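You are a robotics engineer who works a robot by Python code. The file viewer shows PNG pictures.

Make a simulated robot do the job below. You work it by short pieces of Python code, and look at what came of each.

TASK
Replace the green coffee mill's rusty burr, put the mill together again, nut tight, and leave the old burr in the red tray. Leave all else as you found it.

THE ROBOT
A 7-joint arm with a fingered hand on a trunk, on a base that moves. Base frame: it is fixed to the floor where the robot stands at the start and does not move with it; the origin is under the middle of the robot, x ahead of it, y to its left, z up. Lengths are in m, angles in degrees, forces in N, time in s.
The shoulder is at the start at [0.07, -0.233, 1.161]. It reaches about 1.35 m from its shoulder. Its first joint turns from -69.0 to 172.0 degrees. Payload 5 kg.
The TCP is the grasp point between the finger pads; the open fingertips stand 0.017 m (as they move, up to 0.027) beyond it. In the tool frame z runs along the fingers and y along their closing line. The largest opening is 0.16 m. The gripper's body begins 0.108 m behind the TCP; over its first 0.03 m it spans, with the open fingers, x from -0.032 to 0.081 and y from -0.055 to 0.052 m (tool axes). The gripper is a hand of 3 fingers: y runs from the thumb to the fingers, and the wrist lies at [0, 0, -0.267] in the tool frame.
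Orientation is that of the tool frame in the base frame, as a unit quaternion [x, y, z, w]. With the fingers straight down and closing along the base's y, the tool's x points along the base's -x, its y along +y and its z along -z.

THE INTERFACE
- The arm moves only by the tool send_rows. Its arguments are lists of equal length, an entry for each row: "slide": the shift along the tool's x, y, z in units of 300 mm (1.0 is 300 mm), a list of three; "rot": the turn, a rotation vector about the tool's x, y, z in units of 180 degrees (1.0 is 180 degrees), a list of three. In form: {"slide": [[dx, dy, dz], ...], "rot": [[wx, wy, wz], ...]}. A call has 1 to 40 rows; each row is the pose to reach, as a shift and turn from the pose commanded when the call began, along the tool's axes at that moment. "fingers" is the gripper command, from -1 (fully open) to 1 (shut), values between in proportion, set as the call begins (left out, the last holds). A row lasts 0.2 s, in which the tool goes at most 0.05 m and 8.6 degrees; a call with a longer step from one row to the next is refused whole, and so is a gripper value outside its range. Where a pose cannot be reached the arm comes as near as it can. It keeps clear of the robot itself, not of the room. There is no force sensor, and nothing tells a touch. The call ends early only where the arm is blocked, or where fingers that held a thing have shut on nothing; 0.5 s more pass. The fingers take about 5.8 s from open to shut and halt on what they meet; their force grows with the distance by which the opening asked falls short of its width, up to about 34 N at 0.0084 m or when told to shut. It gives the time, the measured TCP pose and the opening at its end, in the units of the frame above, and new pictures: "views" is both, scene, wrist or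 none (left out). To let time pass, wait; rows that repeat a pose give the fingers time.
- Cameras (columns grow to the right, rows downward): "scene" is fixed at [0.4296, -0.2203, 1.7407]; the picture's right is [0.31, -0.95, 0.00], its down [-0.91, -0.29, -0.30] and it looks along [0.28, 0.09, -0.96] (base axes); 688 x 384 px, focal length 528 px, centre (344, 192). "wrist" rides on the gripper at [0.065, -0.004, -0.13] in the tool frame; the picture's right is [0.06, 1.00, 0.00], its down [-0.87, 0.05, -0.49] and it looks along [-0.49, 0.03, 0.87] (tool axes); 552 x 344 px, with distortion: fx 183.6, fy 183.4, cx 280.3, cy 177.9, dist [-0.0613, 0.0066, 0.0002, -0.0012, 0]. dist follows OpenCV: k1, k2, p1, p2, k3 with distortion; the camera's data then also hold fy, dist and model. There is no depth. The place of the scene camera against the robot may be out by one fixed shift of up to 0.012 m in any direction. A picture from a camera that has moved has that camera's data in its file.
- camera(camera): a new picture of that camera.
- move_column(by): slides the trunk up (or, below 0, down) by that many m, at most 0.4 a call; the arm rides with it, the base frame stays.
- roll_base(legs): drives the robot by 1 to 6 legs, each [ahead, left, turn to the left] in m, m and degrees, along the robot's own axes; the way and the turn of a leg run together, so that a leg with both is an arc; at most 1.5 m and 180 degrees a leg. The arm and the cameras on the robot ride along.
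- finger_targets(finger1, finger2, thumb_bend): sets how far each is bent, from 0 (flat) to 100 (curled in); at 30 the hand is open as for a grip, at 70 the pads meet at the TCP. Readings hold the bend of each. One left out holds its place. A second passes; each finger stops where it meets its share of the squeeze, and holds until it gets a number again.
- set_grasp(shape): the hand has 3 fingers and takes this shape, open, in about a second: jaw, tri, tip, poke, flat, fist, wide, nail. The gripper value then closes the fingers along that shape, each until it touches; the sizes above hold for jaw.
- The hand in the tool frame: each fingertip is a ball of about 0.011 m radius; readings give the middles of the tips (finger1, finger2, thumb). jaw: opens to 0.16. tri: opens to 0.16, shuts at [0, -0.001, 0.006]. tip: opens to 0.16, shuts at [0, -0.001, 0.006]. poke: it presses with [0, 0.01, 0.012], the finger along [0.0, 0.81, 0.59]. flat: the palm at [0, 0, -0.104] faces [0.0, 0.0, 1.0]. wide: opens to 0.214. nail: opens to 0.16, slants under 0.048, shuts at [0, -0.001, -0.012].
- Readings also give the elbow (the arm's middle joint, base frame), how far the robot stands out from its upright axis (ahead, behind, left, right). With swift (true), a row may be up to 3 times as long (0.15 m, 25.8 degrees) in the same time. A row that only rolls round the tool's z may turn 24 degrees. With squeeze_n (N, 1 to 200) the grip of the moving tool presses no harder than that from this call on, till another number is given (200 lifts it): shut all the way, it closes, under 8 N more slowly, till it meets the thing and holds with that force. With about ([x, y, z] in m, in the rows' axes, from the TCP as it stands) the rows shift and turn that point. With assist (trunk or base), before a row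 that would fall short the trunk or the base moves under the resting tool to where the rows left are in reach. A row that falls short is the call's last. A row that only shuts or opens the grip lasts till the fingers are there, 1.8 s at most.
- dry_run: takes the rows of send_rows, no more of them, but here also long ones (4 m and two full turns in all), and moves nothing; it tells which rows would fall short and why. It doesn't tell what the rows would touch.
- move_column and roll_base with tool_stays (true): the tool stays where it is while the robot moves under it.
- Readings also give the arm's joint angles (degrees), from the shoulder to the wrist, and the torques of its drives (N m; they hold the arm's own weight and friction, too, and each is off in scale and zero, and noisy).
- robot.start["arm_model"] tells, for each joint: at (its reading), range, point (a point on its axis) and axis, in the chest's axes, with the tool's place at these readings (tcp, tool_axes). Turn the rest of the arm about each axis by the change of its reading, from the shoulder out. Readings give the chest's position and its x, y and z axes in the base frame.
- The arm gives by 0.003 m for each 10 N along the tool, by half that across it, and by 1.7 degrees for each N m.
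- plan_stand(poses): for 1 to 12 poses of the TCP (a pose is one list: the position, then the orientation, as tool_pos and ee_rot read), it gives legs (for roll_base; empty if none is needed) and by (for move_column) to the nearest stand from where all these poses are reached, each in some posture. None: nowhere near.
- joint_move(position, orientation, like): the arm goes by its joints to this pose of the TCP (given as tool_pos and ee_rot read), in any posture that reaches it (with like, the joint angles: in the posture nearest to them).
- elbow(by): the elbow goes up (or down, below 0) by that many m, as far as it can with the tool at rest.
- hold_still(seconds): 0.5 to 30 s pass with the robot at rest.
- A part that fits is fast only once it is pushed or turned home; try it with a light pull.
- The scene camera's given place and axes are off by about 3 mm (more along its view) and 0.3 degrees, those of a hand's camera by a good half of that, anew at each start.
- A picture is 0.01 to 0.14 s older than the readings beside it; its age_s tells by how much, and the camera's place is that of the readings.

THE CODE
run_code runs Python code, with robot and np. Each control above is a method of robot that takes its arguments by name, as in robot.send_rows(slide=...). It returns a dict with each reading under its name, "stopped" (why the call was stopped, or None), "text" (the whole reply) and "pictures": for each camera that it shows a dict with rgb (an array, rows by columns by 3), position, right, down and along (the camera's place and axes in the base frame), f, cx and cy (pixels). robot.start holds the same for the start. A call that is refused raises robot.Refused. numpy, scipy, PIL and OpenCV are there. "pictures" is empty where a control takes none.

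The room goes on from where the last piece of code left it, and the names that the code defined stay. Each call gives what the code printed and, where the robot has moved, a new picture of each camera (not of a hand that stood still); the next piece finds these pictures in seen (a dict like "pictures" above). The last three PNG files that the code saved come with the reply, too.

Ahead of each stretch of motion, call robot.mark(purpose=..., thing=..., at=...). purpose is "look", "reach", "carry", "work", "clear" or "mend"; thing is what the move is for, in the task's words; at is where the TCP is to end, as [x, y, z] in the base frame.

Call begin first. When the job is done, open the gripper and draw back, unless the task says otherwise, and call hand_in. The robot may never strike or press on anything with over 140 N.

Request:
begin()

```text
The code runs in /workdir/runs/start0.
time_s: 0.0
tool_pos: [0.5617, -0.5735, 1.1009]
ee_rot: [0.0, 1.0, 0.001, -0.001]
grip_width: 0.1599
shape: jaw
bend: [30.0, 30.0, 30.0]
fingertips: [[0.0153, 0.0902, 0.0071], [-0.0156, 0.0898, 0.008], [-0.0006, -0.0917, 0.0054]]
joint angles: [-3.4, 132.5, 5.1, 114.4, -69.9, 37.8, 34.7]
joint torques: [17.15, 26.3, 12.29, -13.19, -0.23, 0.24, 0.13]
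elbow: [0.1301, -0.6453, 1.5421]
trunk travel left (down, up): [-0.551, 0.389]
robot x, y, heading: [0.0036, 0.001, -0.2]
stands out: [0.623, 0.28, 0.28, 0.752]
chest position: [0.0028, -0.0064, 1.1595]
chest axes: [[1.0, 0.0, -0.0024], [0.0, 1.0, 0.0053], [0.0024, -0.0053, 1.0]]
at 0 s; pictures: scene, wrist
```

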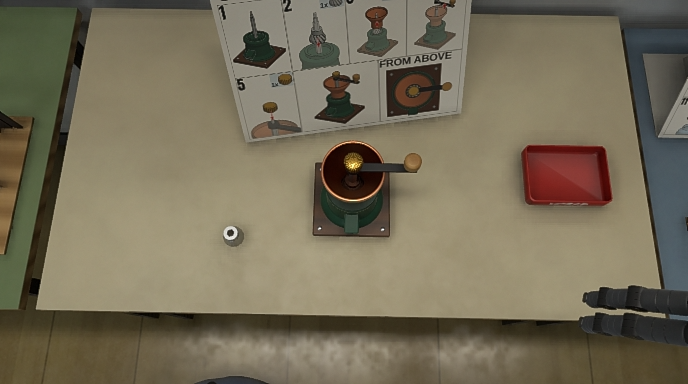

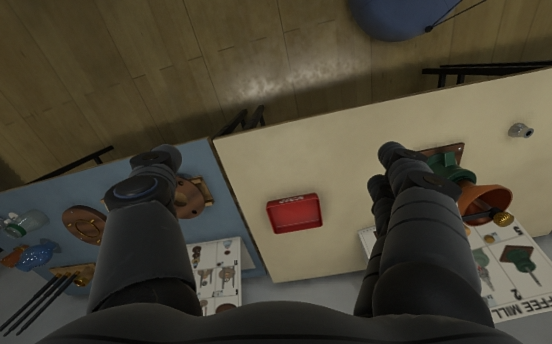

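```python
from PIL import Image
import cv2, json
S=robot.start
print(S.keys())
for k,v in S.items():
    if k not in('pictures',): print(k,v)
for c,p in S['pictures'].items():
    print(c,{k:v for k,v in p.items() if k!='rgb'})
def crop(p,box,s,name):
    im=Image.fromarray(p['rgb'] if isinstance(p,dict) else p).crop(box)
    im=im.resize((int(im.width*s),int(im.height*s)),Image.BICUBIC); im.save(name)
sc=S['pictures']['scene']
crop(sc,(200,0,480,150),5,'a.png')
crop(sc,(295,125,445,250),8,'b.png')
crop(S['pictures']['wrist'],(352,100,552,344),5,'c.png')
```

```text
dict_keys(['stopped', 'text', 'time_s', 'tool_pos', 'ee_rot', 'grip_width', 'shape', 'bend', 'fingertips', 'joint angles', 'joint torques', 'elbow', 'trunk travel left (down, up)', 'robot x, y, heading', 'stands out', 'chest position', 'chest axes', 'pictures', 'arm_model'])
stopped None
text time_s: 0.0
tool_pos: [0.5617, -0.5735, 1.1009]
ee_rot: [0.0, 1.0, 0.001, -0.001]
grip_width: 0.1599
shape: jaw
bend: [30.0, 30.0, 30.0]
fingertips: [[0.0153, 0.0902, 0.0071], [-0.0156, 0.0898, 0.008], [-0.0006, -0.0917, 0.0054]]
joint angles: [-3.4, 132.5, 5.1, 114.4, -69.9, 37.8, 34.7]
joint torques: [17.15, 26.3, 12.29, -13.19, -0.23, 0.24, 0.13]
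elbow: [0.1301, -0.6453, 1.5421]
trunk travel left (down, up): [-0.551, 0.389]
robot x, y, heading: [0.0036, 0.001, -0.2]
stands out: [0.623, 0.28, 0.28, 0.752]
chest position: [0.0028, -0.0064, 1.1595]
chest axes: [[1.0, 0.0, -0.0024], [0.0, 1.0, 0.0053], [0.0024, -0.0053, 1.0]]
time_s 0.0
tool_pos [0.5617, -0.5735, 1.1009]
ee_rot [0.0, 1.0, 0.001, -0.001]
grip_width 0.1599
shape jaw
bend [30.0, 30.0, 30.0]
fingertips [[0.0153, 0.0902, 0.0071], [-0.0156, 0.0898, 0.008], [-0.0006, -0.0917, 0.0054]]
joint angles [-3.4, 132.5, 5.1, 114.4, -69.9, 37.8, 34.7]
joint torques [17.15, 26.3, 12.29, -13.19, -0.23, 0.24, 0.13]
elbow [0.1301, -0.6453, 1.5421]
trunk travel left (down, up) [-0.551, 0.389]
robot x, y, heading [0.0036, 0.001, -0.2]
stands out [0.623, 0.28, 0.28, 0.752]
chest position [0.0028, -0.0064, 1.1595]
chest axes [[1.0, 0.0, -0.0024], [0.0, 1.0, 0.0053], [0.0024, -0.0053, 1.0]]
arm_model {'at': [-3.35, 132.47, 5.08, 114.42, -69.86, 37.81, 34.69], 'range': [[-66.0, 170.0], [-23.0, 147.0], [-147.0, 147.0], [2.0, 144.0], [-84.0, 84.0], [-115.0, 115.0], [-172.0, 172.0]], 'point': [[0.0672, -0.1391, 0.0014], [0.0672, -0.227, 0.0019], [0.0736, -0.3507, 0.1161], [0.1261, -0.637, 0.383], [0.5219, -0.5094, 0.291], [0.555, -0.5576, 0.2171], [0.5552, -0.5582, 0.1622]], 'axis': [[0.0, -1.0, 0.0053], [-0.9984, 0.0003, 0.0561], [0.0379, -0.7341, 0.678], [-0.0472, 0.6764, 0.735], [0.4472, -0.6436, 0.6211], [0.8223, 0.569, -0.0025], [0.0037, -0.0097, -0.9999]], 'slides': [False, False, False, False, False, False, False], 'tcp': [0.556, -0.5602, -0.0496], 'tool_axes': [[-1.0, 0.0001, -0.0037], [0.0001, 1.0, -0.0097], [0.0037, -0.0097, -0.9999]]}
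scene {'position': array([ 0.4296, -0.2203,  1.7407]), 'right': array([ 0.3066, -0.9518,  0.    ]), 'down': array([-0.9093, -0.2929, -0.2958]), 'along': array([ 0.2815,  0.0907, -0.9553]), 'f': 527.5, 'cx': 344.0, 'cy': 192.0, 'age_s': 0.105}
wrist {'position': array([ 0.4956, -0.5757,  1.2315]), 'right': array([-0.0623,  0.9981, -0.    ]), 'down': array([0.8699, 0.0543, 0.4901]), 'along': array([ 0.4892,  0.0305, -0.8717]), 'f': 183.6, 'cx': 280.3, 'cy': 177.9, 'fy': 183.4, 'dist': array([-0.0613,  0.0066,  0.0002, -0.0012,  0.    ]), 'model': 'radial', 'age_s': 0.031}
at 0 s; pictures: a.png, b.png, c.png
```

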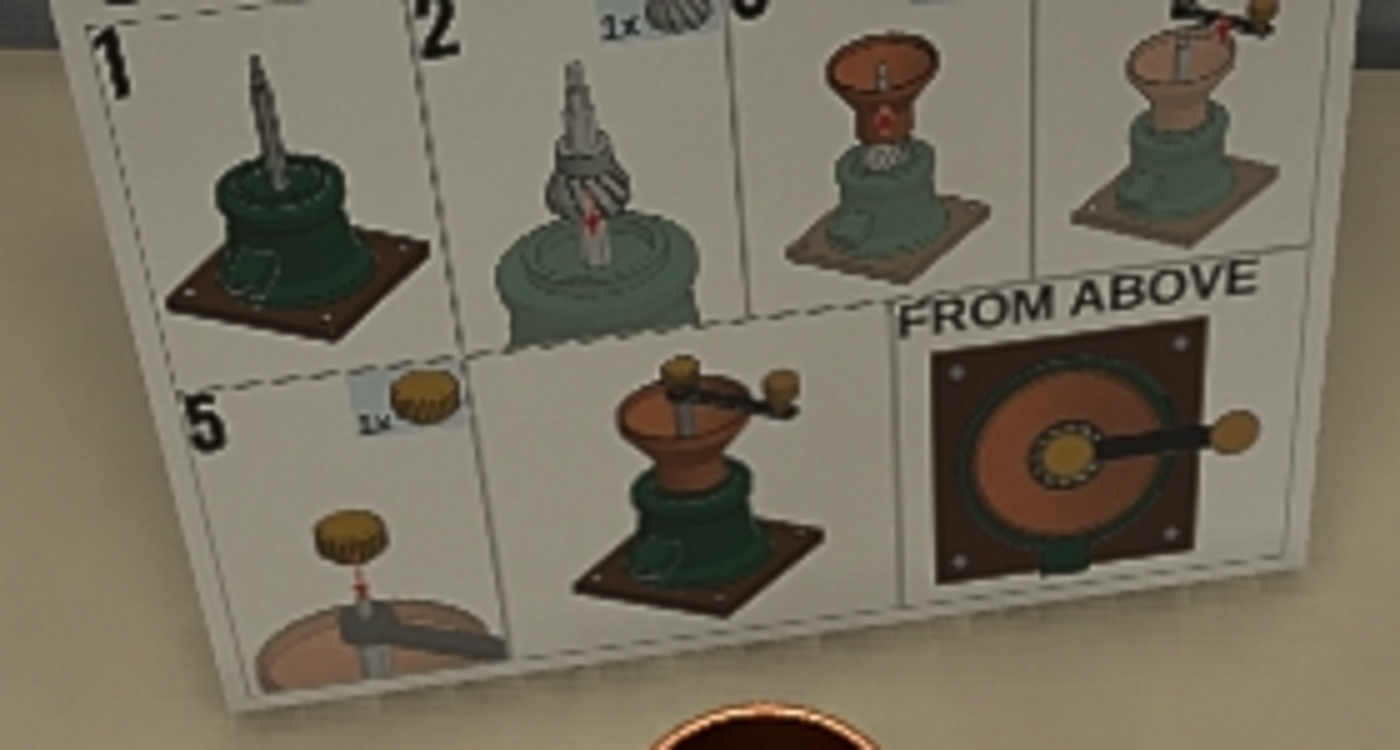

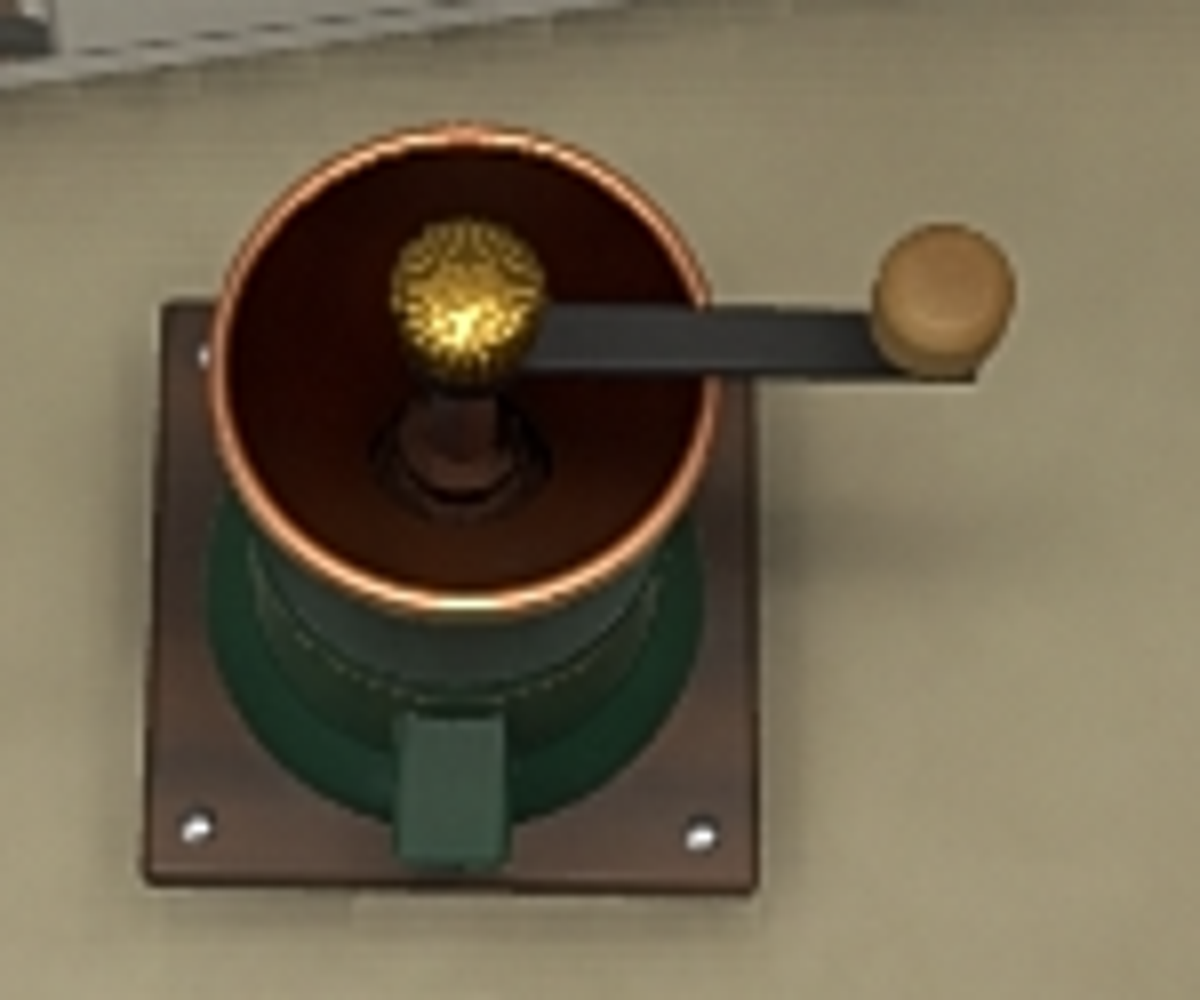

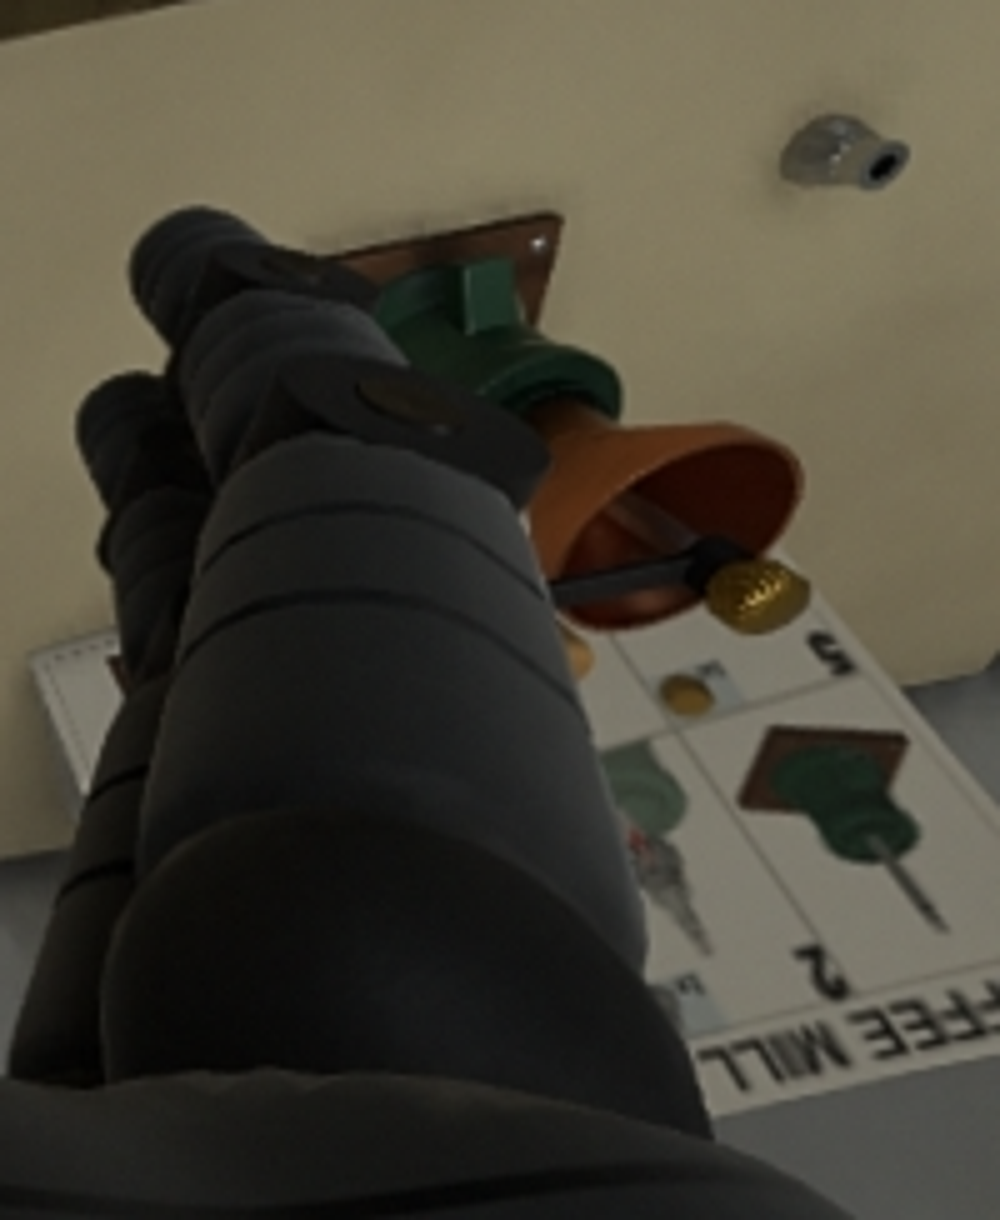

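```python
from scipy.spatial.transform import Rotation as Rot
def avgpic(cam,n=8):
    ps=[robot.camera(camera=cam)['pictures'][cam] for _ in range(n)]
    p=dict(ps[-1]); p['rgbf']=np.mean([q['rgb'].astype(float) for q in ps],0); p['rgb']=np.clip(p['rgbf']+.5,0,255).astype(np.uint8); return p
def Kd(p):
    K=np.array([[p['f'],0,p['cx']],[0,p.get('fy',p['f']),p['cy']],[0,0,1.]]); return K,np.array(p.get('dist',np.zeros(5)),float)
def Rc(p):
    M=np.array([p['right'],p['down'],p['along']]).T
    u,s,v=np.linalg.svd(M); return u@v
def ray(p,uv):
    K,d=Kd(p)
    n=cv2.undistortPointsIter(np.array([[uv]],float),K,d,None,None,(3,100,1e-9))[0,0]
    r=Rc(p)@np.array([n[0],n[1],1.]); return np.array(p['position']),r/np.linalg.norm(r)
def proj(p,X):
    K,d=Kd(p); X=np.atleast_2d(np.array(X,float))
    c=(X-p['position'])@Rc(p)
    return cv2.projectPoints(c,np.zeros(3),np.zeros(3),K,d)[0][:,0]
def onz(p,uv,z):
    o,r=ray(p,uv); return o+r*(z-o[2])/r[2]
def tri(*obs):
    A=np.zeros((3,3));b=np.zeros(3);rs=[]
    for p,uv in obs:
        o,r=ray(p,uv);M=np.eye(3)-np.outer(r,r);A+=M;b+=M@o;rs.append((o,M))
    X=np.linalg.solve(A,b); return X,[float(np.linalg.norm(M@(X-o))) for o,M in rs]
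np.set_printoptions(precision=4,suppress=True)
r=robot.camera(camera='scene'); print(r['text'])
s0=avgpic('scene',12); w0=avgpic('wrist',12)
def zoom(p,box,s,name,gam=1.0,pts=None,grid=10):
    a=p['rgb'] if isinstance(p,dict) else p
    a=(255*(a/255.)**gam).astype(np.uint8)
    im=Image.fromarray(a).crop(box); im=im.resize((int(im.width*s),int(im.height*s)),Image.BICUBIC)
    a=np.array(im)
    if grid:
        for x in range((box[0]//grid+1)*grid,box[2],grid):
            X=int((x-box[0]+.5)*s); cv2.line(a,(X,0),(X,8),(0,255,255),1); cv2.putText(a,str(x),(X-12,20),0,.38,(0,255,255),1)
        for y in range((box[1]//grid+1)*grid,box[3],grid):
            Y=int((y-box[1]+.5)*s); cv2.line(a,(0,Y),(8,Y),(0,255,255),1); cv2.putText(a,str(y),(10,Y+4),0,.38,(0,255,255),1)
    if pts is not None:
        for u,v in pts:
            if abs(u)<5000 and abs(v)<5000: cv2.circle(a,(int((u-box[0]+.5)*s),int((v-box[1]+.5)*s)),1,(0,255,0),-1)
    Image.fromarray(a).save(name)
def Wc(x,y): return (352+x/5-.5,100+y/5-.5)
def Sb(x,y): return (295+x/8-.5,125+y/8-.5)
print('screw',tri((s0,Sb(197,828)),(w0,Wc(539,243))))
print('corner',tri((s0,Sb(146,878)),(w0,Wc(562,216))))
print('nut',tri((s0,Sb(467,298)),(w0,Wc(762,598))))
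print('burr top',tri((s0,(230.5,233)),(w0,Wc(884,165))))
zoom(s0,(210,215,260,260),20,'a.png')
zoom(w0,(495,110,545,150),20,'b.png')
zoom(w0,(250,180,340,245),10,'c.png')
```

```text
taken
screw (array([ 0.6201, -0.11  ,  0.812 ]), [0.004559920857479895, 0.004559920857480116])
corner (array([ 0.6059, -0.1026,  0.81  ]), [0.004739131120444258, 0.004739131120444367])
nut (array([ 0.6919, -0.1472,  1.001 ]), [0.004695887562974696, 0.004695887562974767])
burr top (array([0.5595, 0.0325, 0.8334]), [0.004374465849362258, 0.004374465849362292])
at 0 s; pictures: a.png, b.png, c.png
```

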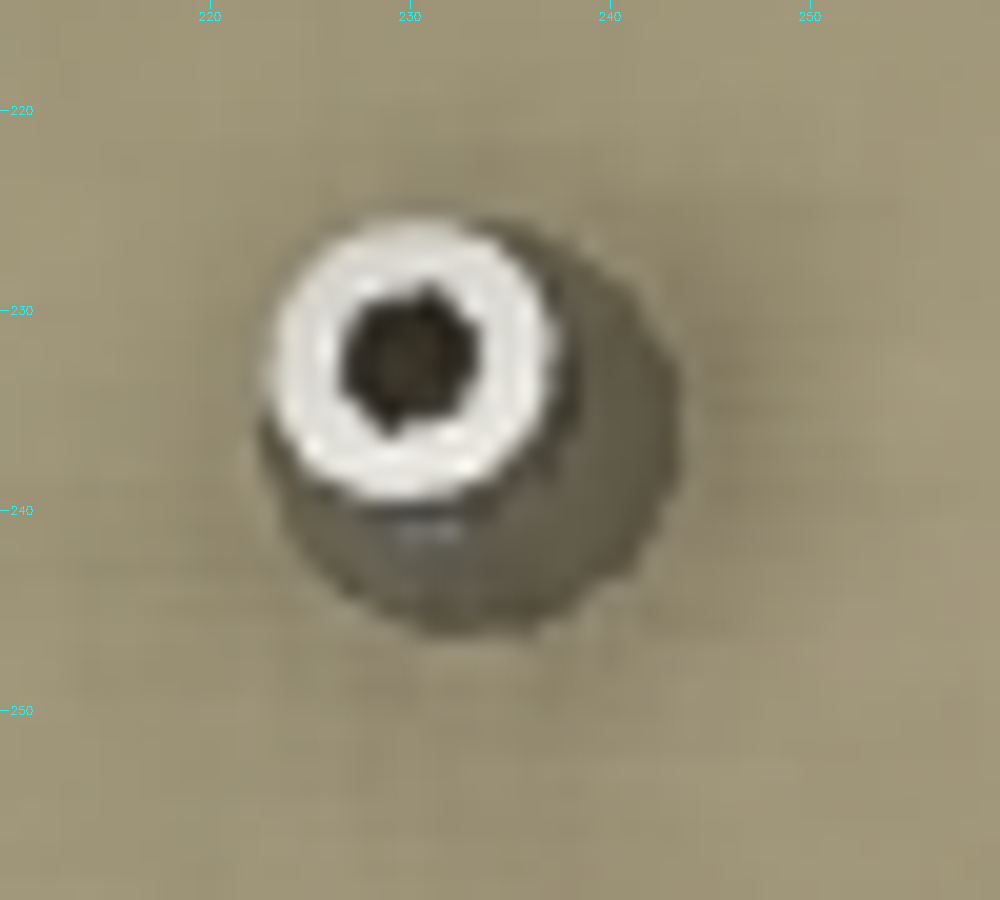

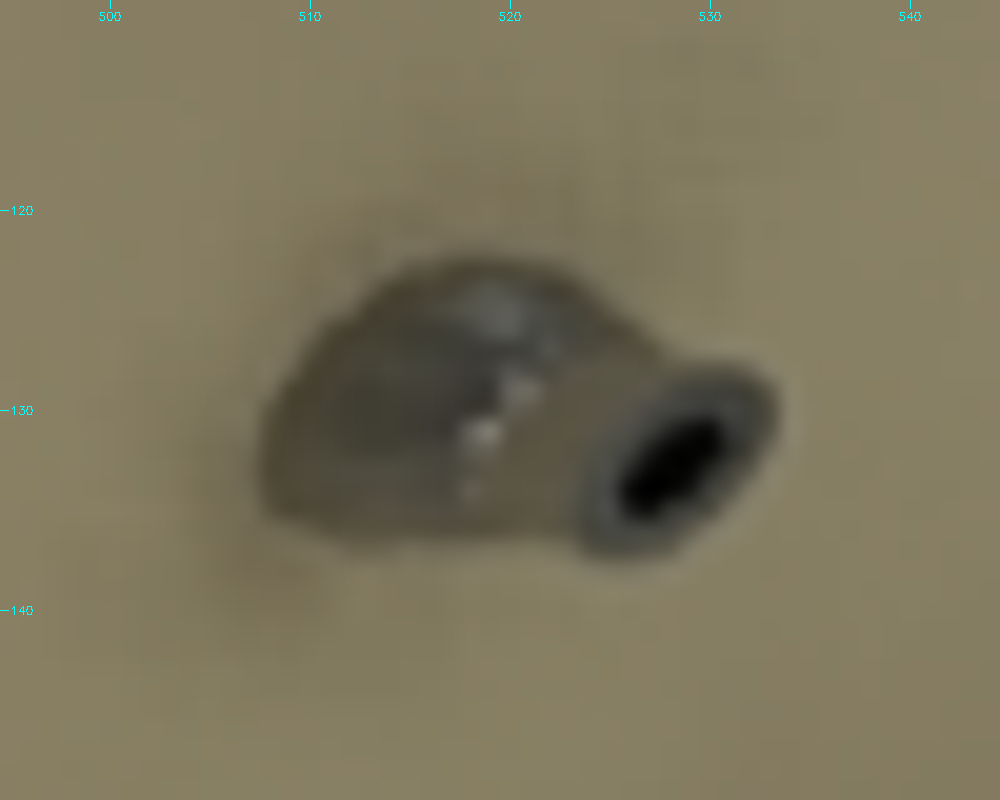

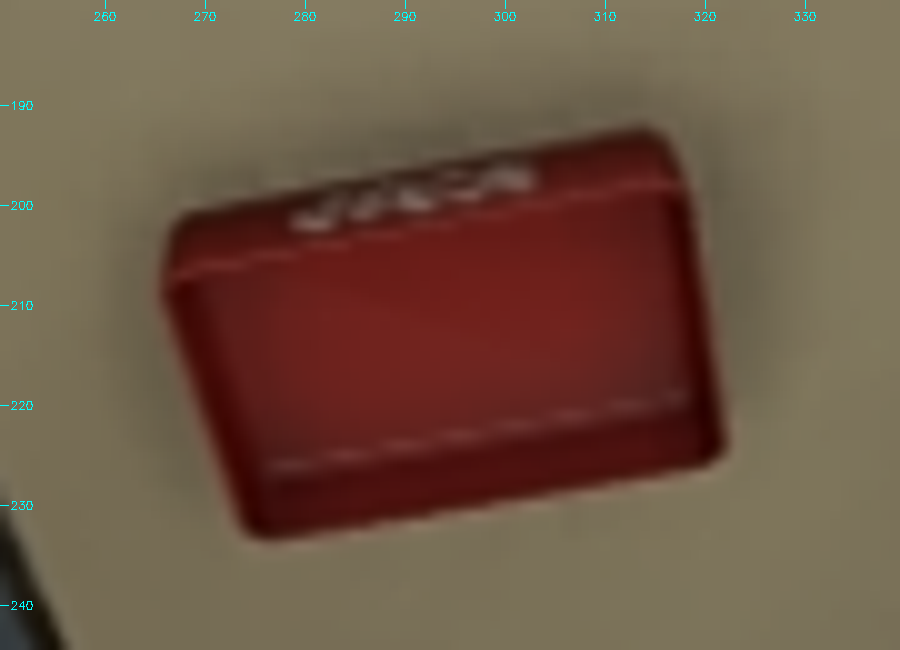

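```python
print('tray',tri((s0,(527.5,203.5)),(w0,(317.5,197.5))),tri((s0,(611.5,204.5)),(w0,(266.5,207.5))),tri((s0,(605.5,146.5)),(w0,(274.5,233))),tri((s0,(524,146)),(w0,(322,225.5))))
for n,uv in dict(sheetL=(246,141),sheetR=(460,113),tFL=(37,309),tFR=(662,321),tBL=(88,9),tBR=(619,16)).items(): print(n,onz(s0,uv,0.795))
print('sheetL',tri((s0,(246,141)),(w0,Wc(783,548))))
print('sheetR',tri((s0,(460,113)),(w0,Wc(27,655))))
zoom(s0,(310,135,430,215),10,'a.png',gam=.6)
zoom(w0,(440,150,530,240),11,'b.png',gam=.6)
zoom(s0,(205,0,480,145),5,'c.png',gam=.7,grid=0)
```

```text
tray (array([ 0.7813, -0.456 ,  0.8214]), [0.0004033302482651322, 0.000403330248265195]) (array([ 0.8206, -0.5957,  0.8293]), [0.0029424665325523854, 0.0029424665325523246]) (array([ 0.9349, -0.5702,  0.8153]), [0.005125812743082185, 0.00512581274308205]) (array([ 0.8882, -0.4252,  0.8194]), [0.002854609350523902, 0.002854609350523955])
sheetL [0.7485 0.0816 0.795 ]
sheetR [ 0.9332 -0.2979  0.795 ]
tFL [0.3383 0.3167 0.795 ]
tFR [ 0.6541 -0.7308  0.795 ]
tBL [0.9267 0.5053 0.795 ]
tBR [ 1.2518 -0.5601  0.795 ]
sheetL (array([0.7323, 0.0506, 0.8849]), [0.01382531318762888, 0.013825313187628637])
sheetR (array([ 0.9284, -0.2957,  0.7963]), [0.004127804535386166, 0.0041278045353861465])
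at 0 s; pictures: a.png, b.png, c.png
```

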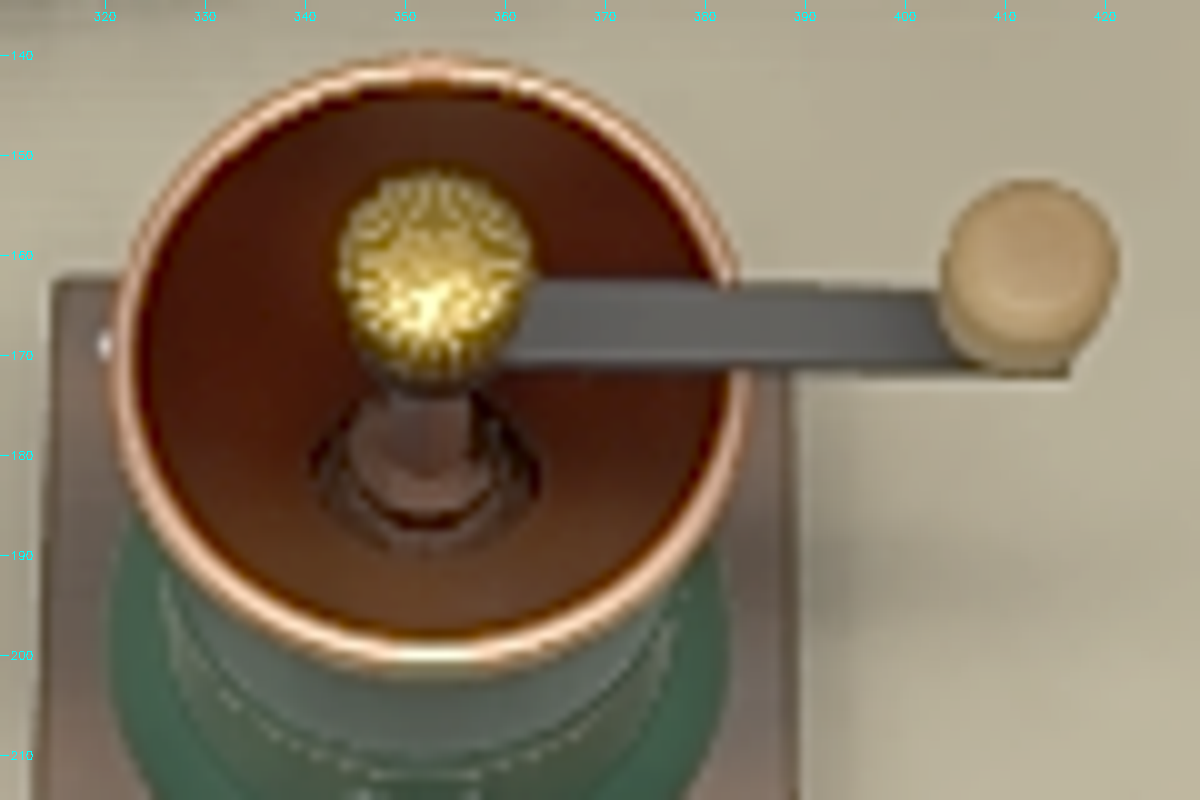

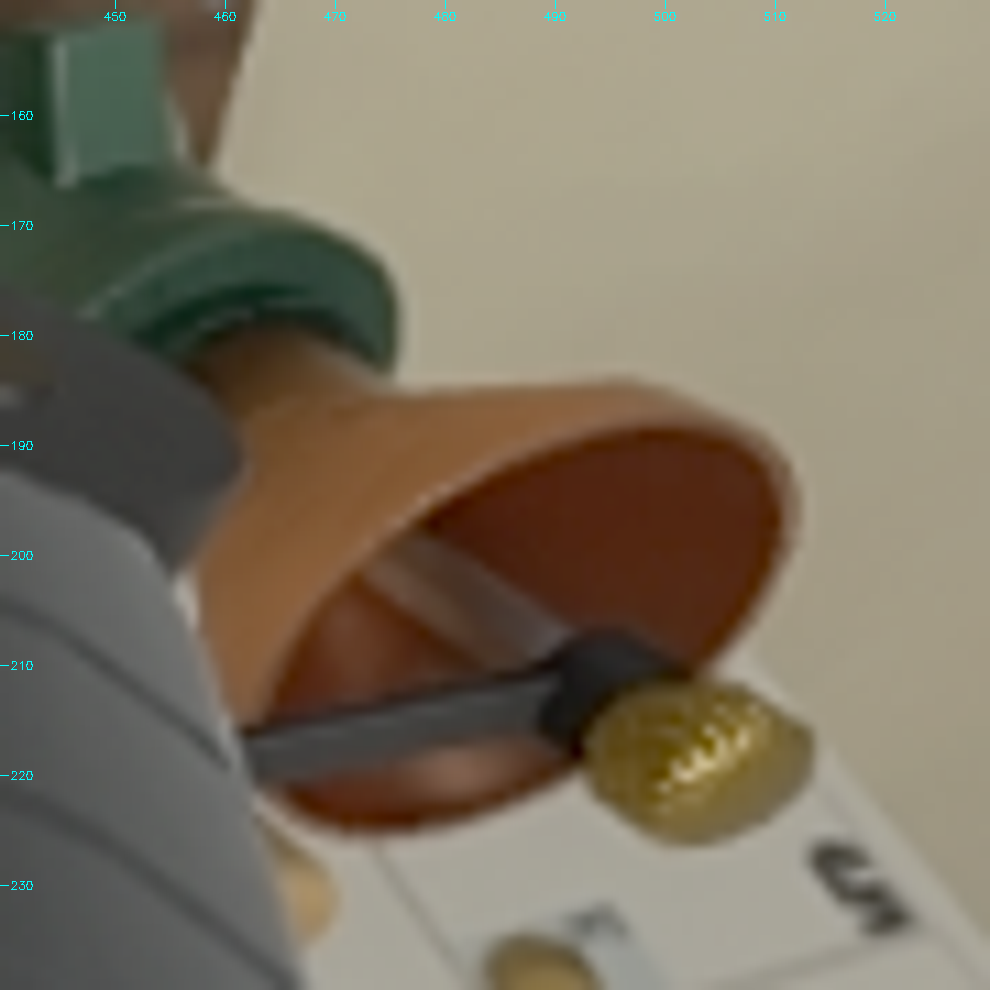

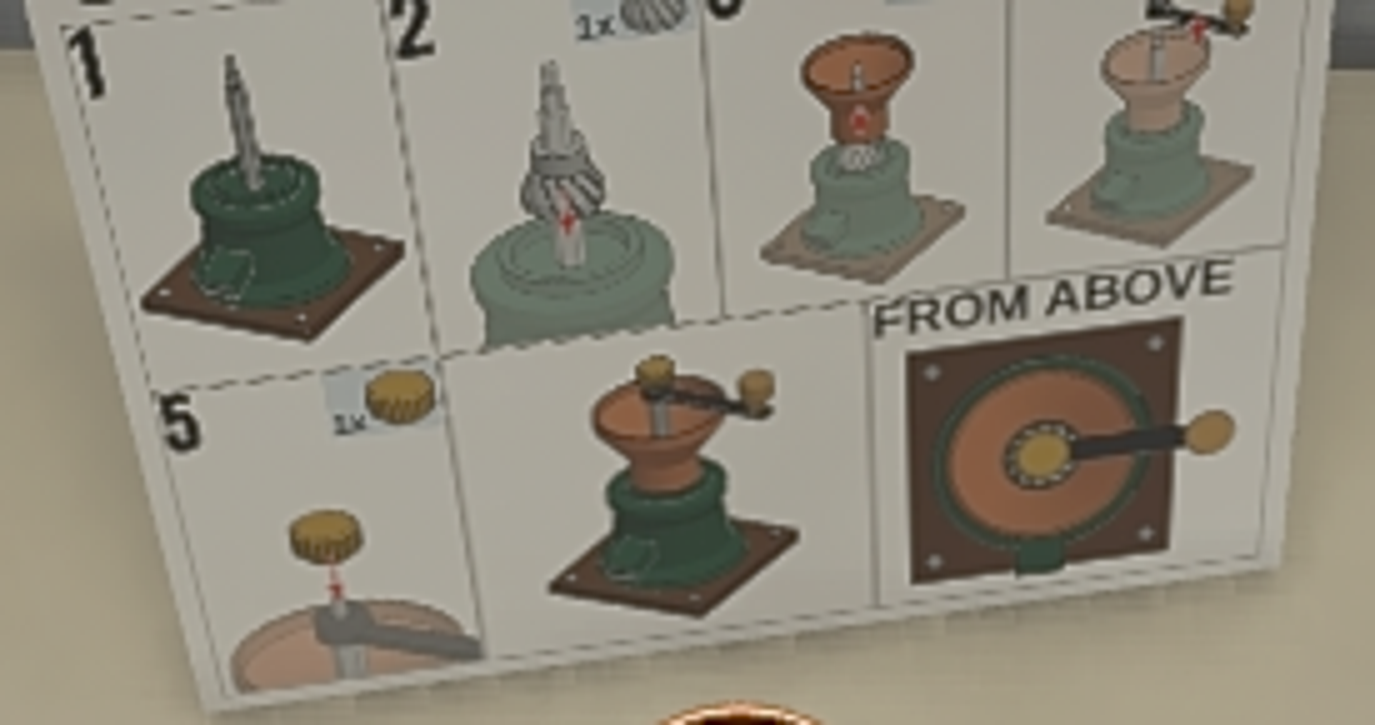

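```python
R0=np.diag([-1.,1,-1])
def Ry(yaw): return Rot.from_euler('z',yaw,degrees=True).as_matrix()@R0
class St: pass
st=St(); st.p=np.array(S['tool_pos']); st.R=Rot.from_quat(S['ee_rot']).as_matrix(); st.yaw=0.; st.last=S
def rows_of(poses):
    sl=[];ro=[]
    for p,R in poses:
        sl.append((st.R.T@(np.array(p)-st.p)/0.3).tolist())
        ro.append((Rot.from_matrix(st.R.T@R).as_rotvec()/np.pi).tolist())
    return sl,ro
for yy in (-170,170):
    poses=[((0.69,-0.147,1.06),Ry(0))]+[((0.69,-0.147,1.0),Ry(y)) for y in np.linspace(0,yy*1.8,35)]
    sl,ro=rows_of(poses)
    print(robot.dry_run(slide=sl,rot=ro)['text'])
```

```text
would fall short: row 14, 15, 16, 17, 18, 19, 20, 21, 22, 23 (row 14: joint 2, 5, 7 at its end (1 is at the shoulder); short by 0.001 m and 11.0 degrees; another posture of the arm reaches the last pose; with assist the robot looks for a place from which the rows are in reach)
fingertips at the last pose, as now bent (base frame): [[0.607, -0.104, 0.994], [0.625, -0.08, 0.994], [0.763, -0.199, 0.997]]
would fall short: row 23, 24, 25, 26, 27, 28, 29, 30, 31 (row 23: joint 2, 5, 7 at its end (1 is at the shoulder); short by 0.001 m and 73.0 degrees; another posture of the arm reaches the last pose; with assist the robot looks for a place from which the rows are in reach)
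fingertips at the last pose, as now bent (base frame): [[0.753, -0.08, 0.995], [0.77, -0.104, 0.995], [0.614, -0.199, 0.997]]
at 0 s; pictures: scene, wrist
```

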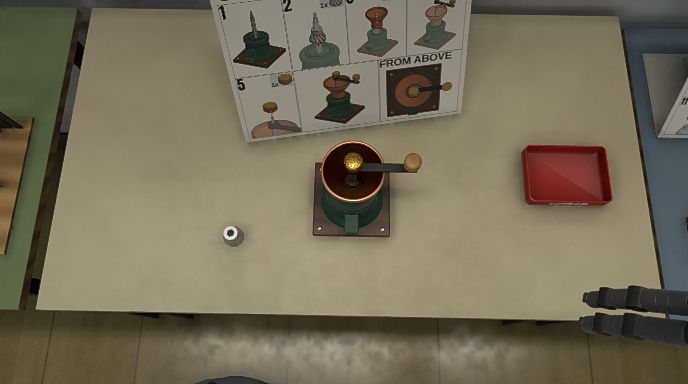

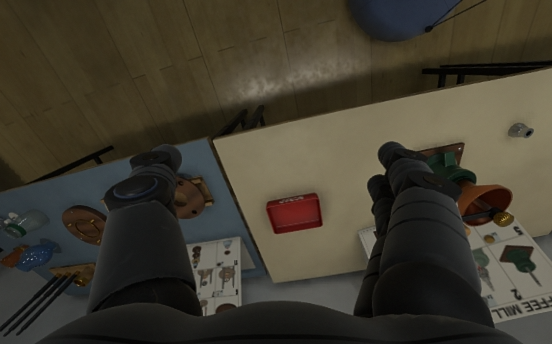

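```python
from scipy.optimize import least_squares, minimize
AM=S['arm_model']; q0=np.array(AM['at']); RNG=np.array(AM['range'])
def fk(q,cp,ca=np.eye(3)):
    R=np.eye(3);t=np.zeros(3);pts=[]
    for i in range(7):
        a=np.array(AM['axis'][i]);a/=np.linalg.norm(a);p=np.array(AM['point'][i])
        pts.append(R@p+t)
        Ri=Rot.from_rotvec(a*np.radians(q[i]-q0[i])).as_matrix()
        t=t+R@(p-Ri@p);R=R@Ri
    C=np.array(ca).T
    return cp+C@(R@np.array(AM['tcp'])+t), C@R@np.array(AM['tool_axes']).T, [cp+C@p for p in pts]
cp0=np.array(S['chest position'])
print(fk(q0,cp0,S['chest axes'])[0])
def best(p,R,dz):
    cp=cp0+[0,0,dz]
    def con(x):
        P,RR,_=fk(x[:7],cp); return np.r_[(P-p)*100,Rot.from_matrix(RR@R.T).as_rotvec()*30]
    cons=[{'type':'eq','fun':con},{'type':'ineq','fun':lambda x:np.r_[x[:6]-RNG[:6,0]-x[7],RNG[:6,1]-x[:6]-x[7]]}]
    r=minimize(lambda x:-x[7],np.r_[q0,0],constraints=cons,method='SLSQP',options=dict(maxiter=200))
    return r.x.round(0),fk(r.x[:7],cp)[2][3]
for dz in (0,0.1,0.2,0.3):
    for p in ((0.69,-0.147,1.0),(0.69,-0.147,1.12),(0.56,0.03,0.82),(0.86,-0.5,0.83),(0.65,-0.35,0.81)):
        print(dz,p,*best(np.array(p),Ry(0),dz))
```

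```text
[ 0.5587 -0.5663  1.1056]
0 (0.69, -0.147, 1.0) [-60. 145.  73. 112. -82.  23.  75.   2.] [ 0.489  -0.5278  1.3952]
0 (0.69, -0.147, 1.12) [-48. 147.  70. 107. -84.  34.  70.  -0.] [ 0.4448 -0.5072  1.4798]
0 (0.56, 0.03, 0.82) [-79. 160.  80. 123. -79.   5. 103. -13.] [ 0.6027 -0.3876  1.2579]
0 (0.86, -0.5, 0.83) [-59. 140.  33.  82. -57.  28.  39.   7.] [ 0.4659 -0.5776  1.3655]
0 (0.65, -0.35, 0.81) [-52. 133.  37. 119. -57.  11.  64.  14.] [ 0.4036 -0.6271  1.3862]
0.1 (0.69, -0.147, 1.0) [-64. 145.  67. 114. -74.  16.  77.   2.] [ 0.5091 -0.5244  1.4598]
0.1 (0.69, -0.147, 1.12) [-58. 145.  73. 112. -82.  25.  74.   2.] [ 0.4821 -0.5252  1.51  ]
0.1 (0.56, 0.03, 0.82) [-82. 163.  69. 121. -70.  -2. 102. -16.] [ 0.613  -0.3658  1.3283]
0.1 (0.86, -0.5, 0.83) [-63. 144.  24.  82. -42.  28.  46.   3.] [ 0.5014 -0.5469  1.4414]
0.1 (0.65, -0.35, 0.81) [-58. 139.  28. 117. -45.   5.  65.   8.] [ 0.4554 -0.5884  1.467 ]
0.2 (0.69, -0.147, 1.0) [-67. 148.  57. 114. -64.  10.  79.  -1.] [ 0.5313 -0.5034  1.5378]
0.2 (0.69, -0.147, 1.12) [-64. 145.  69. 114. -76.  17.  77.   2.] [ 0.5057 -0.5271  1.5631]
0.2 (0.56, 0.03, 0.82) [-597.  665.  525.  117. -320. -723.  492. -608.] [0.3652 0.2234 1.5062]
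0.2 (0.86, -0.5, 0.83) [-70. 151.  14.  79. -26.  28.  54.  -4.] [ 0.5457 -0.5     1.5011]
0.2 (0.65, -0.35, 0.81) [-65. 146.  20. 113. -32.   1.  66.   1.] [ 0.5146 -0.5342  1.5306]
0.3 (0.69, -0.147, 1.0) [-71. 152.  49. 112. -54.   5.  79.  -5.] [ 0.5593 -0.4713  1.6058]
0.3 (0.69, -0.147, 1.12) [-66. 147.  59. 114. -66.  11.  79.  -0.] [ 0.5263 -0.5085  1.643 ]
0.3 (0.56, 0.03, 0.82) [-89. 170.  50. 110. -52. -12.  96. -23.] [ 0.6289 -0.2977  1.444 ]
0.3 (0.86, -0.5, 0.83) [-78. 159.   1.  74.  -6.  28.  67. -12.] [ 0.5908 -0.4336  1.5359]
0.3 (0.65, -0.35, 0.81) [-74. 155.  13. 106. -19.  -1.  69.  -8.] [ 0.5702 -0.4663  1.5727]
at 0 s; pictures: none, as the robot has not moved
```

```python
def best2(p,R,cp,qi):
    def con(x):
        P,RR,_=fk(x[:7],cp); return np.r_[(P-p)*100,Rot.from_matrix(RR@R.T).as_rotvec()*30]
    r0=least_squares(lambda q:con(q),qi,max_nfev=60)
    cons=[{'type':'eq','fun':con},{'type':'ineq','fun':lambda x:np.r_[x[:6]-RNG[:6,0]-x[7],RNG[:6,1]-x[:6]-x[7]]}]
    r=minimize(lambda x:-x[7],np.r_[r0.x,-50],constraints=cons,method='SLSQP',options=dict(maxiter=100))
    return r.x.round(0),fk(r.x[:7],cp)[2][3],np.abs(con(r.x)).max()
PP=((0.69,-0.147,1.0),(0.69,-0.147,1.14),(0.56,0.03,0.82),(0.86,-0.5,0.83),(0.65,-0.35,0.81))
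rng=np.random.default_rng(0)
import time;t=time.time()
for dz in (0,0.2):
    out={}
    for k in range(10):
        x,e,c=best2(np.array(PP[0]),Ry(0),cp0+[0,0,dz],rng.uniform(RNG[:,0],RNG[:,1]))
        if c<1e-2 and x[7]>0: out[tuple((x[:6]/10).round())]=(x,e)
    for v in out.values(): print(dz,*v)
print(time.time()-t)
for sh in ([0,0.3,0],[-0.05,0.3,0.1]):
    for p in PP: print(sh,p,*best2(np.array(p),Ry(0),cp0+sh,q0)[:2])
qd=[0,1,0,0]
print(robot.plan_stand(poses=[list(p)+qd for p in PP])['text'])
```

```text
0 [ 134.   30. -127.  114.  -64.   29.   79.   20.] [ 0.4469 -0.4857  1.4946]
1.2183690071105957
[0, 0.3, 0] (0.69, -0.147, 1.0) [-34. 132.  32. 109. -69.  28.  48.  15.] [ 0.3127 -0.3385  1.4677]
[0, 0.3, 0] (0.69, -0.147, 1.14) [-24. 138.  30. 103. -75.  40.  41.   9.] [ 0.2757 -0.2959  1.5396]
[0, 0.3, 0] (0.56, 0.03, 0.82) [-55. 134.  45. 133. -61.   6.  78.  11.] [ 0.4162 -0.321   1.3775]
[0, 0.3, 0] (0.86, -0.5, 0.83) [-61. 142.   1.  57. -30.  53.  31.   5.] [ 0.4755 -0.2775  1.3457]
[0, 0.3, 0] (0.65, -0.35, 0.81) [-37. 120.  12. 102. -57.  18.  30.  27.] [ 0.2738 -0.4134  1.3733]
[-0.05, 0.3, 0.1] (0.69, -0.147, 1.0) [-49. 130.  40. 103. -67.  21.  46.  17.] [ 0.328  -0.3437  1.4929]
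[-0.05, 0.3, 0.1] (0.69, -0.147, 1.14) [-37. 135.  36. 100. -72.  32.  43.  12.] [ 0.2917 -0.3125  1.5764]
[-0.05, 0.3, 0.1] (0.56, 0.03, 0.82) [-61. 142.  35. 124. -49.   2.  75.   5.] [ 0.4296 -0.2644  1.4602]
[-0.05, 0.3, 0.1] (0.86, -0.5, 0.83) [-75. 146.  -6.  45.  -3.  57.  53.  -9.] [ 0.4801 -0.2467  1.345 ]
[-0.05, 0.3, 0.1] (0.65, -0.35, 0.81) [-51. 132.   6.  95. -35.  21.  38.  15.] [ 0.3367 -0.3476  1.4734]
legs: []
by: 0.0
at 0 s; pictures: scene, wrist
```

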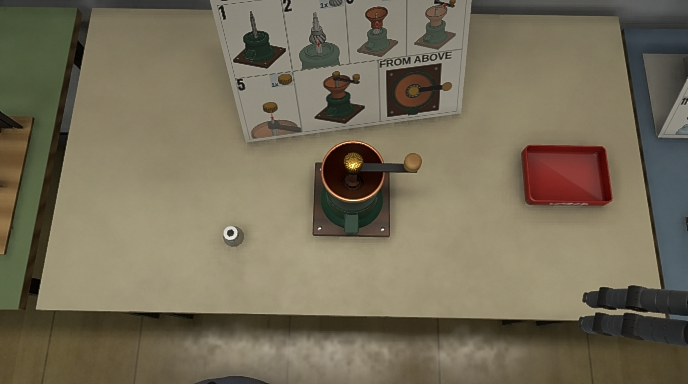

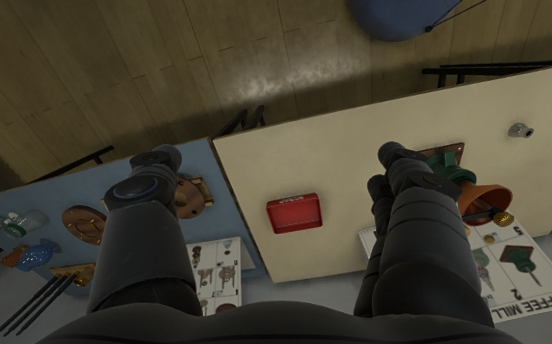

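```python
for th in (25,35,45):
  for dz in (0,0.05):
    Rz=Rot.from_euler('z',-th,degrees=True).as_matrix()
    for p in PP: 
        x,e,c=best2(Rz@np.array(p),Ry(-th),cp0+[0,0,dz],q0); print(th,dz,p,x,Rz.T@e)
for p in PP: print('alt',p,*best2(np.array(p),Ry(0),cp0,np.array([134,30,-127,114,-64,29,79.]))[:2])
# sheet upper points
print(tri((s0,(221.5,13)),(w0,Wc(1000,900))))
print('2',tri((s0,(287.5,5.5)),(w0,Wc(822,972))),'5',tri((s0,(241,84)),(w0,Wc(832,655))))
```

```text
25 0 (0.69, -0.147, 1.0) [-20. 127.  24. 127. -67.  27.  82.  17.] [ 0.4856 -0.5123  1.4823]
25 0 (0.69, -0.147, 1.14) [-10. 134.  23. 121. -71.  41.  76.  13.] [ 0.4174 -0.4931  1.5549]
25 0 (0.56, 0.03, 0.82) [-60. 137.  54. 138. -64.   4. 114.   6.] [ 0.6626 -0.3419  1.3632]
25 0 (0.86, -0.5, 0.83) [-20. 118. -12.  94. -55.  24.  39.  29.] [ 0.4824 -0.5836  1.3914]
25 0 (0.65, -0.35, 0.81) [  8. 107. -22. 129. -69.   5.  61.  15.] [ 0.4033 -0.6656  1.3185]
25 0.05 (0.69, -0.147, 1.0) [-27. 124.  27. 128. -68.  21.  83.  16.] [ 0.5146 -0.5208  1.4903]
25 0.05 (0.69, -0.147, 1.14) [-13. 132.  23. 123. -69.  36.  79.  15.] [ 0.4395 -0.501   1.583 ]
25 0.05 (0.56, 0.03, 0.82) [-60. 141.  45. 137. -56.  -1. 114.   6.] [ 0.6712 -0.307   1.4162]
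25 0.05 (0.86, -0.5, 0.83) [-25. 115.  -9.  94. -52.  21.  39.  32.] [ 0.497  -0.5872  1.4124]
25 0.05 (0.65, -0.35, 0.81) [  4. 103. -22. 128. -68.   0.  60.  16.] [ 0.4178 -0.6687  1.332 ]
35 0 (0.69, -0.147, 1.0) [  1. 122.   3. 131. -71.  26.  81.  13.] [ 0.492  -0.5212  1.4603]
35 0 (0.69, -0.147, 1.14) [  7. 134.   4. 124. -71.  42.  75.  13.] [ 0.4103 -0.488   1.5554]
35 0 (0.56, 0.03, 0.82) [-42. 136.  27. 143. -50.   3. 116.   1.] [ 0.6537 -0.2845  1.4532]
35 0 (0.86, -0.5, 0.83) [  7. 117. -42.  96. -54.  23.  37.  30.] [ 0.4833 -0.5702  1.3976]
35 0 (0.65, -0.35, 0.81) [ 48. 113. -62. 131. -71.   4.  57.  13.] [ 0.3876 -0.6585  1.3053]
35 0.05 (0.69, -0.147, 1.0) [ -3. 117.   4. 132. -72.  20.  82.  12.] [ 0.5202 -0.5297  1.4668]
35 0.05 (0.69, -0.147, 1.14) [  6. 131.   2. 127. -68.  37.  78.  16.] [ 0.432  -0.4955  1.5858]
35 0.05 (0.56, 0.03, 0.82) [-63. 125.  50. 141. -67.  -4. 115.   3.] [ 0.7062 -0.3335  1.3468]
35 0.05 (0.86, -0.5, 0.83) [  5. 114. -42.  96. -51.  21.  38.  33.] [ 0.4994 -0.5728  1.4211]
35 0.05 (0.65, -0.35, 0.81) [ 53. 110. -72. 130. -70.  -1.  56.  14.] [ 0.4011 -0.6621  1.3189]
45 0 (0.69, -0.147, 1.0) [ 26. 123. -22. 134. -74.  26.  79.  10.] [ 0.485  -0.521   1.4429]
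45 0 (0.69, -0.147, 1.14) [ 23. 136. -14. 127. -73.  42.  73.  11.] [ 0.404  -0.4833  1.543 ]
45 0 (0.56, 0.03, 0.82) [-28. 150.  -6. 147. -23.  -1. 114.  -3.] [ 0.5981 -0.1317  1.573 ]
45 0 (0.86, -0.5, 0.83) [ 34. 120. -69.  96. -57.  22.  33.  27.] [ 0.4755 -0.5627  1.3822]
45 0 (0.65, -0.35, 0.81) [ 64. 126. -80. 132. -72.   4.  53.  12.] [ 0.365  -0.6398  1.3006]
45 0.05 (0.69, -0.147, 1.0) [ 27. 118. -26. 135. -75.  20.  80.   9.] [ 0.5123 -0.5303  1.4482]
45 0.05 (0.69, -0.147, 1.14) [ 23. 133. -18. 130. -70.  37.  76.  14.] [ 0.4245 -0.4917  1.5736]
45 0.05 (0.56, 0.03, 0.82) [-36. 148.  -5. 145. -22.  -7. 114.  -1.] [ 0.6428 -0.1039  1.5764]
45 0.05 (0.86, -0.5, 0.83) [ 35. 118. -73.  96. -55.  19.  33.  29.] [ 0.4903 -0.566   1.4059]
45 0.05 (0.65, -0.35, 0.81) [ 69. 123. -88. 130. -70.  -1.  52.  14.] [ 0.3778 -0.6443  1.3144]
alt (0.69, -0.147, 1.0) [ 134.   30. -127.  114.  -64.   29.   79.   20.] [ 0.4469 -0.4857  1.4946]
alt (0.69, -0.147, 1.14) [ 146.   27. -129.  108.  -66.   43.   73.   18.] [ 0.3782 -0.4585  1.575 ]
alt (0.56, 0.03, 0.82) [ 112.   17. -113.  124.  -64.    9.  105.   20.] [ 0.5823 -0.3591  1.3576]
alt (0.86, -0.5, 0.83) [ 114.   45. -132.   80.  -69.   21.   33.   15.] [ 0.46   -0.6097  1.3135]
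alt (0.65, -0.35, 0.81) [ 120.   52. -130.  119.  -67.    8.   62.   17.] [ 0.3988 -0.6597  1.3255]
(array([0.8717, 0.1317, 1.0094]), [0.0016289334279891423, 0.0016289334279890604])
2 (array([0.9045, 0.0293, 1.0264]), [0.0035127588503653918, 0.003512758850365433]) 5 (array([0.802 , 0.0913, 0.9138]), [0.004255944595480331, 0.0042559445954804325])
at 0 s; pictures: none, as the robot has not moved
```

```python
pA=np.array([0.61,-0.17,1.09])
x,e,c=best2(pA,Ry(0),cp0,np.array([134,30,-127,114,-64,29,79.])); qA=x[:7]; print(x,e)
for s in np.linspace(0,1,9):
    P,R,pts=fk(q0+(qA-q0)*s,cp0); print(P,R[:,2],pts[3])
```

```text
[ 146.   34. -127.  122.  -64.   37.   81.   20.] [ 0.3557 -0.5181  1.5539]
[ 0.5588 -0.5666  1.1099] [ 0.0037 -0.0097 -0.9999] [ 0.1289 -0.6434  1.5425]
[ 0.5115 -0.6108  1.0665] [ 0.1084  0.2139 -0.9708] [ 0.0322 -0.7213  1.4396]
[ 0.5122 -0.579   1.003 ] [ 0.169   0.441  -0.8814] [ 0.0104 -0.7726  1.3115]
[ 0.5495 -0.4873  0.9631] [ 0.1458  0.6222 -0.7691] [ 0.064  -0.7947  1.2027]
[ 0.5903 -0.3645  0.9626] [ 0.0419  0.7144 -0.6984] [ 0.1696 -0.7873  1.1503]
[ 0.6092 -0.2452  0.9879] [-0.0872  0.691  -0.7175] [ 0.2883 -0.7521  1.1728]
[ 0.607  -0.1609  1.0166] [-0.1617  0.5486 -0.8202] [ 0.3781 -0.6927  1.266 ]
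[ 0.603  -0.1327  1.0434] [-0.1283  0.3085 -0.9425] [ 0.4062 -0.6138  1.4045]
[ 0.6101 -0.166   1.0878] [ 0.0033  0.011  -0.9999] [ 0.3576 -0.5204  1.5509]
at 0 s; pictures: none, as the robot has not moved
```

```python
for bx,by,th in ((-0.05,0.17,17),(-0.07,0.15,22),(-0.06,0.22,15)):
    Rz=Rot.from_euler('z',-th,degrees=True).as_matrix(); b=np.array([bx,by,0])
    print('tool ->',b+Rz.T@st.p)
    for p in PP: 
        x,e,c=best2(Rz@(np.array(p)-b),Ry(-th),cp0,q0); print(th,p,x,b+Rz.T@e)
zoom(w0,(0,0,552,200),2.5,'a.png',gam=.6,grid=0)
print([onz(w0,uv,0) for uv in ((552,0),(552,60),(490,0),(430,70),(460,66))])
print([onz(s0,uv,0) for uv in ((0,383),(100,383),(193,317),(503,322))])
```

```text
tool -> [ 0.6548 -0.2142  1.1009]
17 (0.69, -0.147, 1.0) [-20. 128.  15. 115. -65.  29.  60.  19.] [ 0.3581 -0.4019  1.4871]
17 (0.69, -0.147, 1.14) [-12. 135.  16. 109. -72.  41.  54.  12.] [ 0.3102 -0.3697  1.5521]
17 (0.56, 0.03, 0.82) [-56. 126.  49. 134. -67.   5.  91.  10.] [ 0.5051 -0.3626  1.3394]
17 (0.86, -0.5, 0.83) [-44. 125.  -2.  70. -47.  40.  27.  22.] [ 0.4597 -0.3978  1.3695]
17 (0.65, -0.35, 0.81) [-11. 117. -16. 112. -54.  15.  43.  30.] [ 0.3123 -0.4899  1.3985]
tool -> [ 0.6656 -0.1713  1.1009]
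22 (0.69, -0.147, 1.0) [-14. 128.   8. 115. -65.  29.  61.  19.] [ 0.3598 -0.4027  1.4907]
22 (0.69, -0.147, 1.14) [ -8. 135.   9. 109. -72.  41.  55.  12.] [ 0.3116 -0.3722  1.5538]
22 (0.56, 0.03, 0.82) [-56. 121.  48. 134. -70.   5.  91.  10.] [ 0.5096 -0.3699  1.3213]
22 (0.86, -0.5, 0.83) [-39. 120.  -4.  69. -52.  37.  25.  27.] [ 0.4546 -0.414   1.3576]
22 (0.65, -0.35, 0.81) [ -3. 117. -26. 112. -54.  15.  43.  30.] [ 0.315  -0.4936  1.4003]
tool -> [ 0.631  -0.1886  1.1009]
15 (0.69, -0.147, 1.0) [-20. 128.  14. 111. -65.  29.  54.  19.] [ 0.3316 -0.365   1.4849]
15 (0.69, -0.147, 1.14) [-13. 135.  14. 105. -72.  41.  48.  12.] [ 0.2888 -0.329   1.5504]
15 (0.56, 0.03, 0.82) [-54. 123.  46. 132. -68.   6.  84.  12.] [ 0.4575 -0.3552  1.334 ]
15 (0.86, -0.5, 0.83) [-50. 131. -10.  64. -32.  49.  34.  16.] [ 0.4704 -0.3213  1.3697]
15 (0.65, -0.35, 0.81) [-15. 117. -14. 106. -54.  17.  37.  30.] [ 0.2932 -0.448   1.3935]
[array([-0.0288,  0.8935,  0.    ]), array([0.2289, 1.1249, 0.    ]), array([0.0088, 0.5372, 0.    ]), array([0.3782, 0.3299, 0.    ]), array([0.3342, 0.5162, 0.    ])]
[array([ 0.0238,  0.7716, -0.    ]), array([0.119, 0.476, 0.   ]), array([0.3927, 0.2784, 0.    ]), array([ 0.6833, -0.6747,  0.    ])]
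at 0 s; pictures: a.png
```

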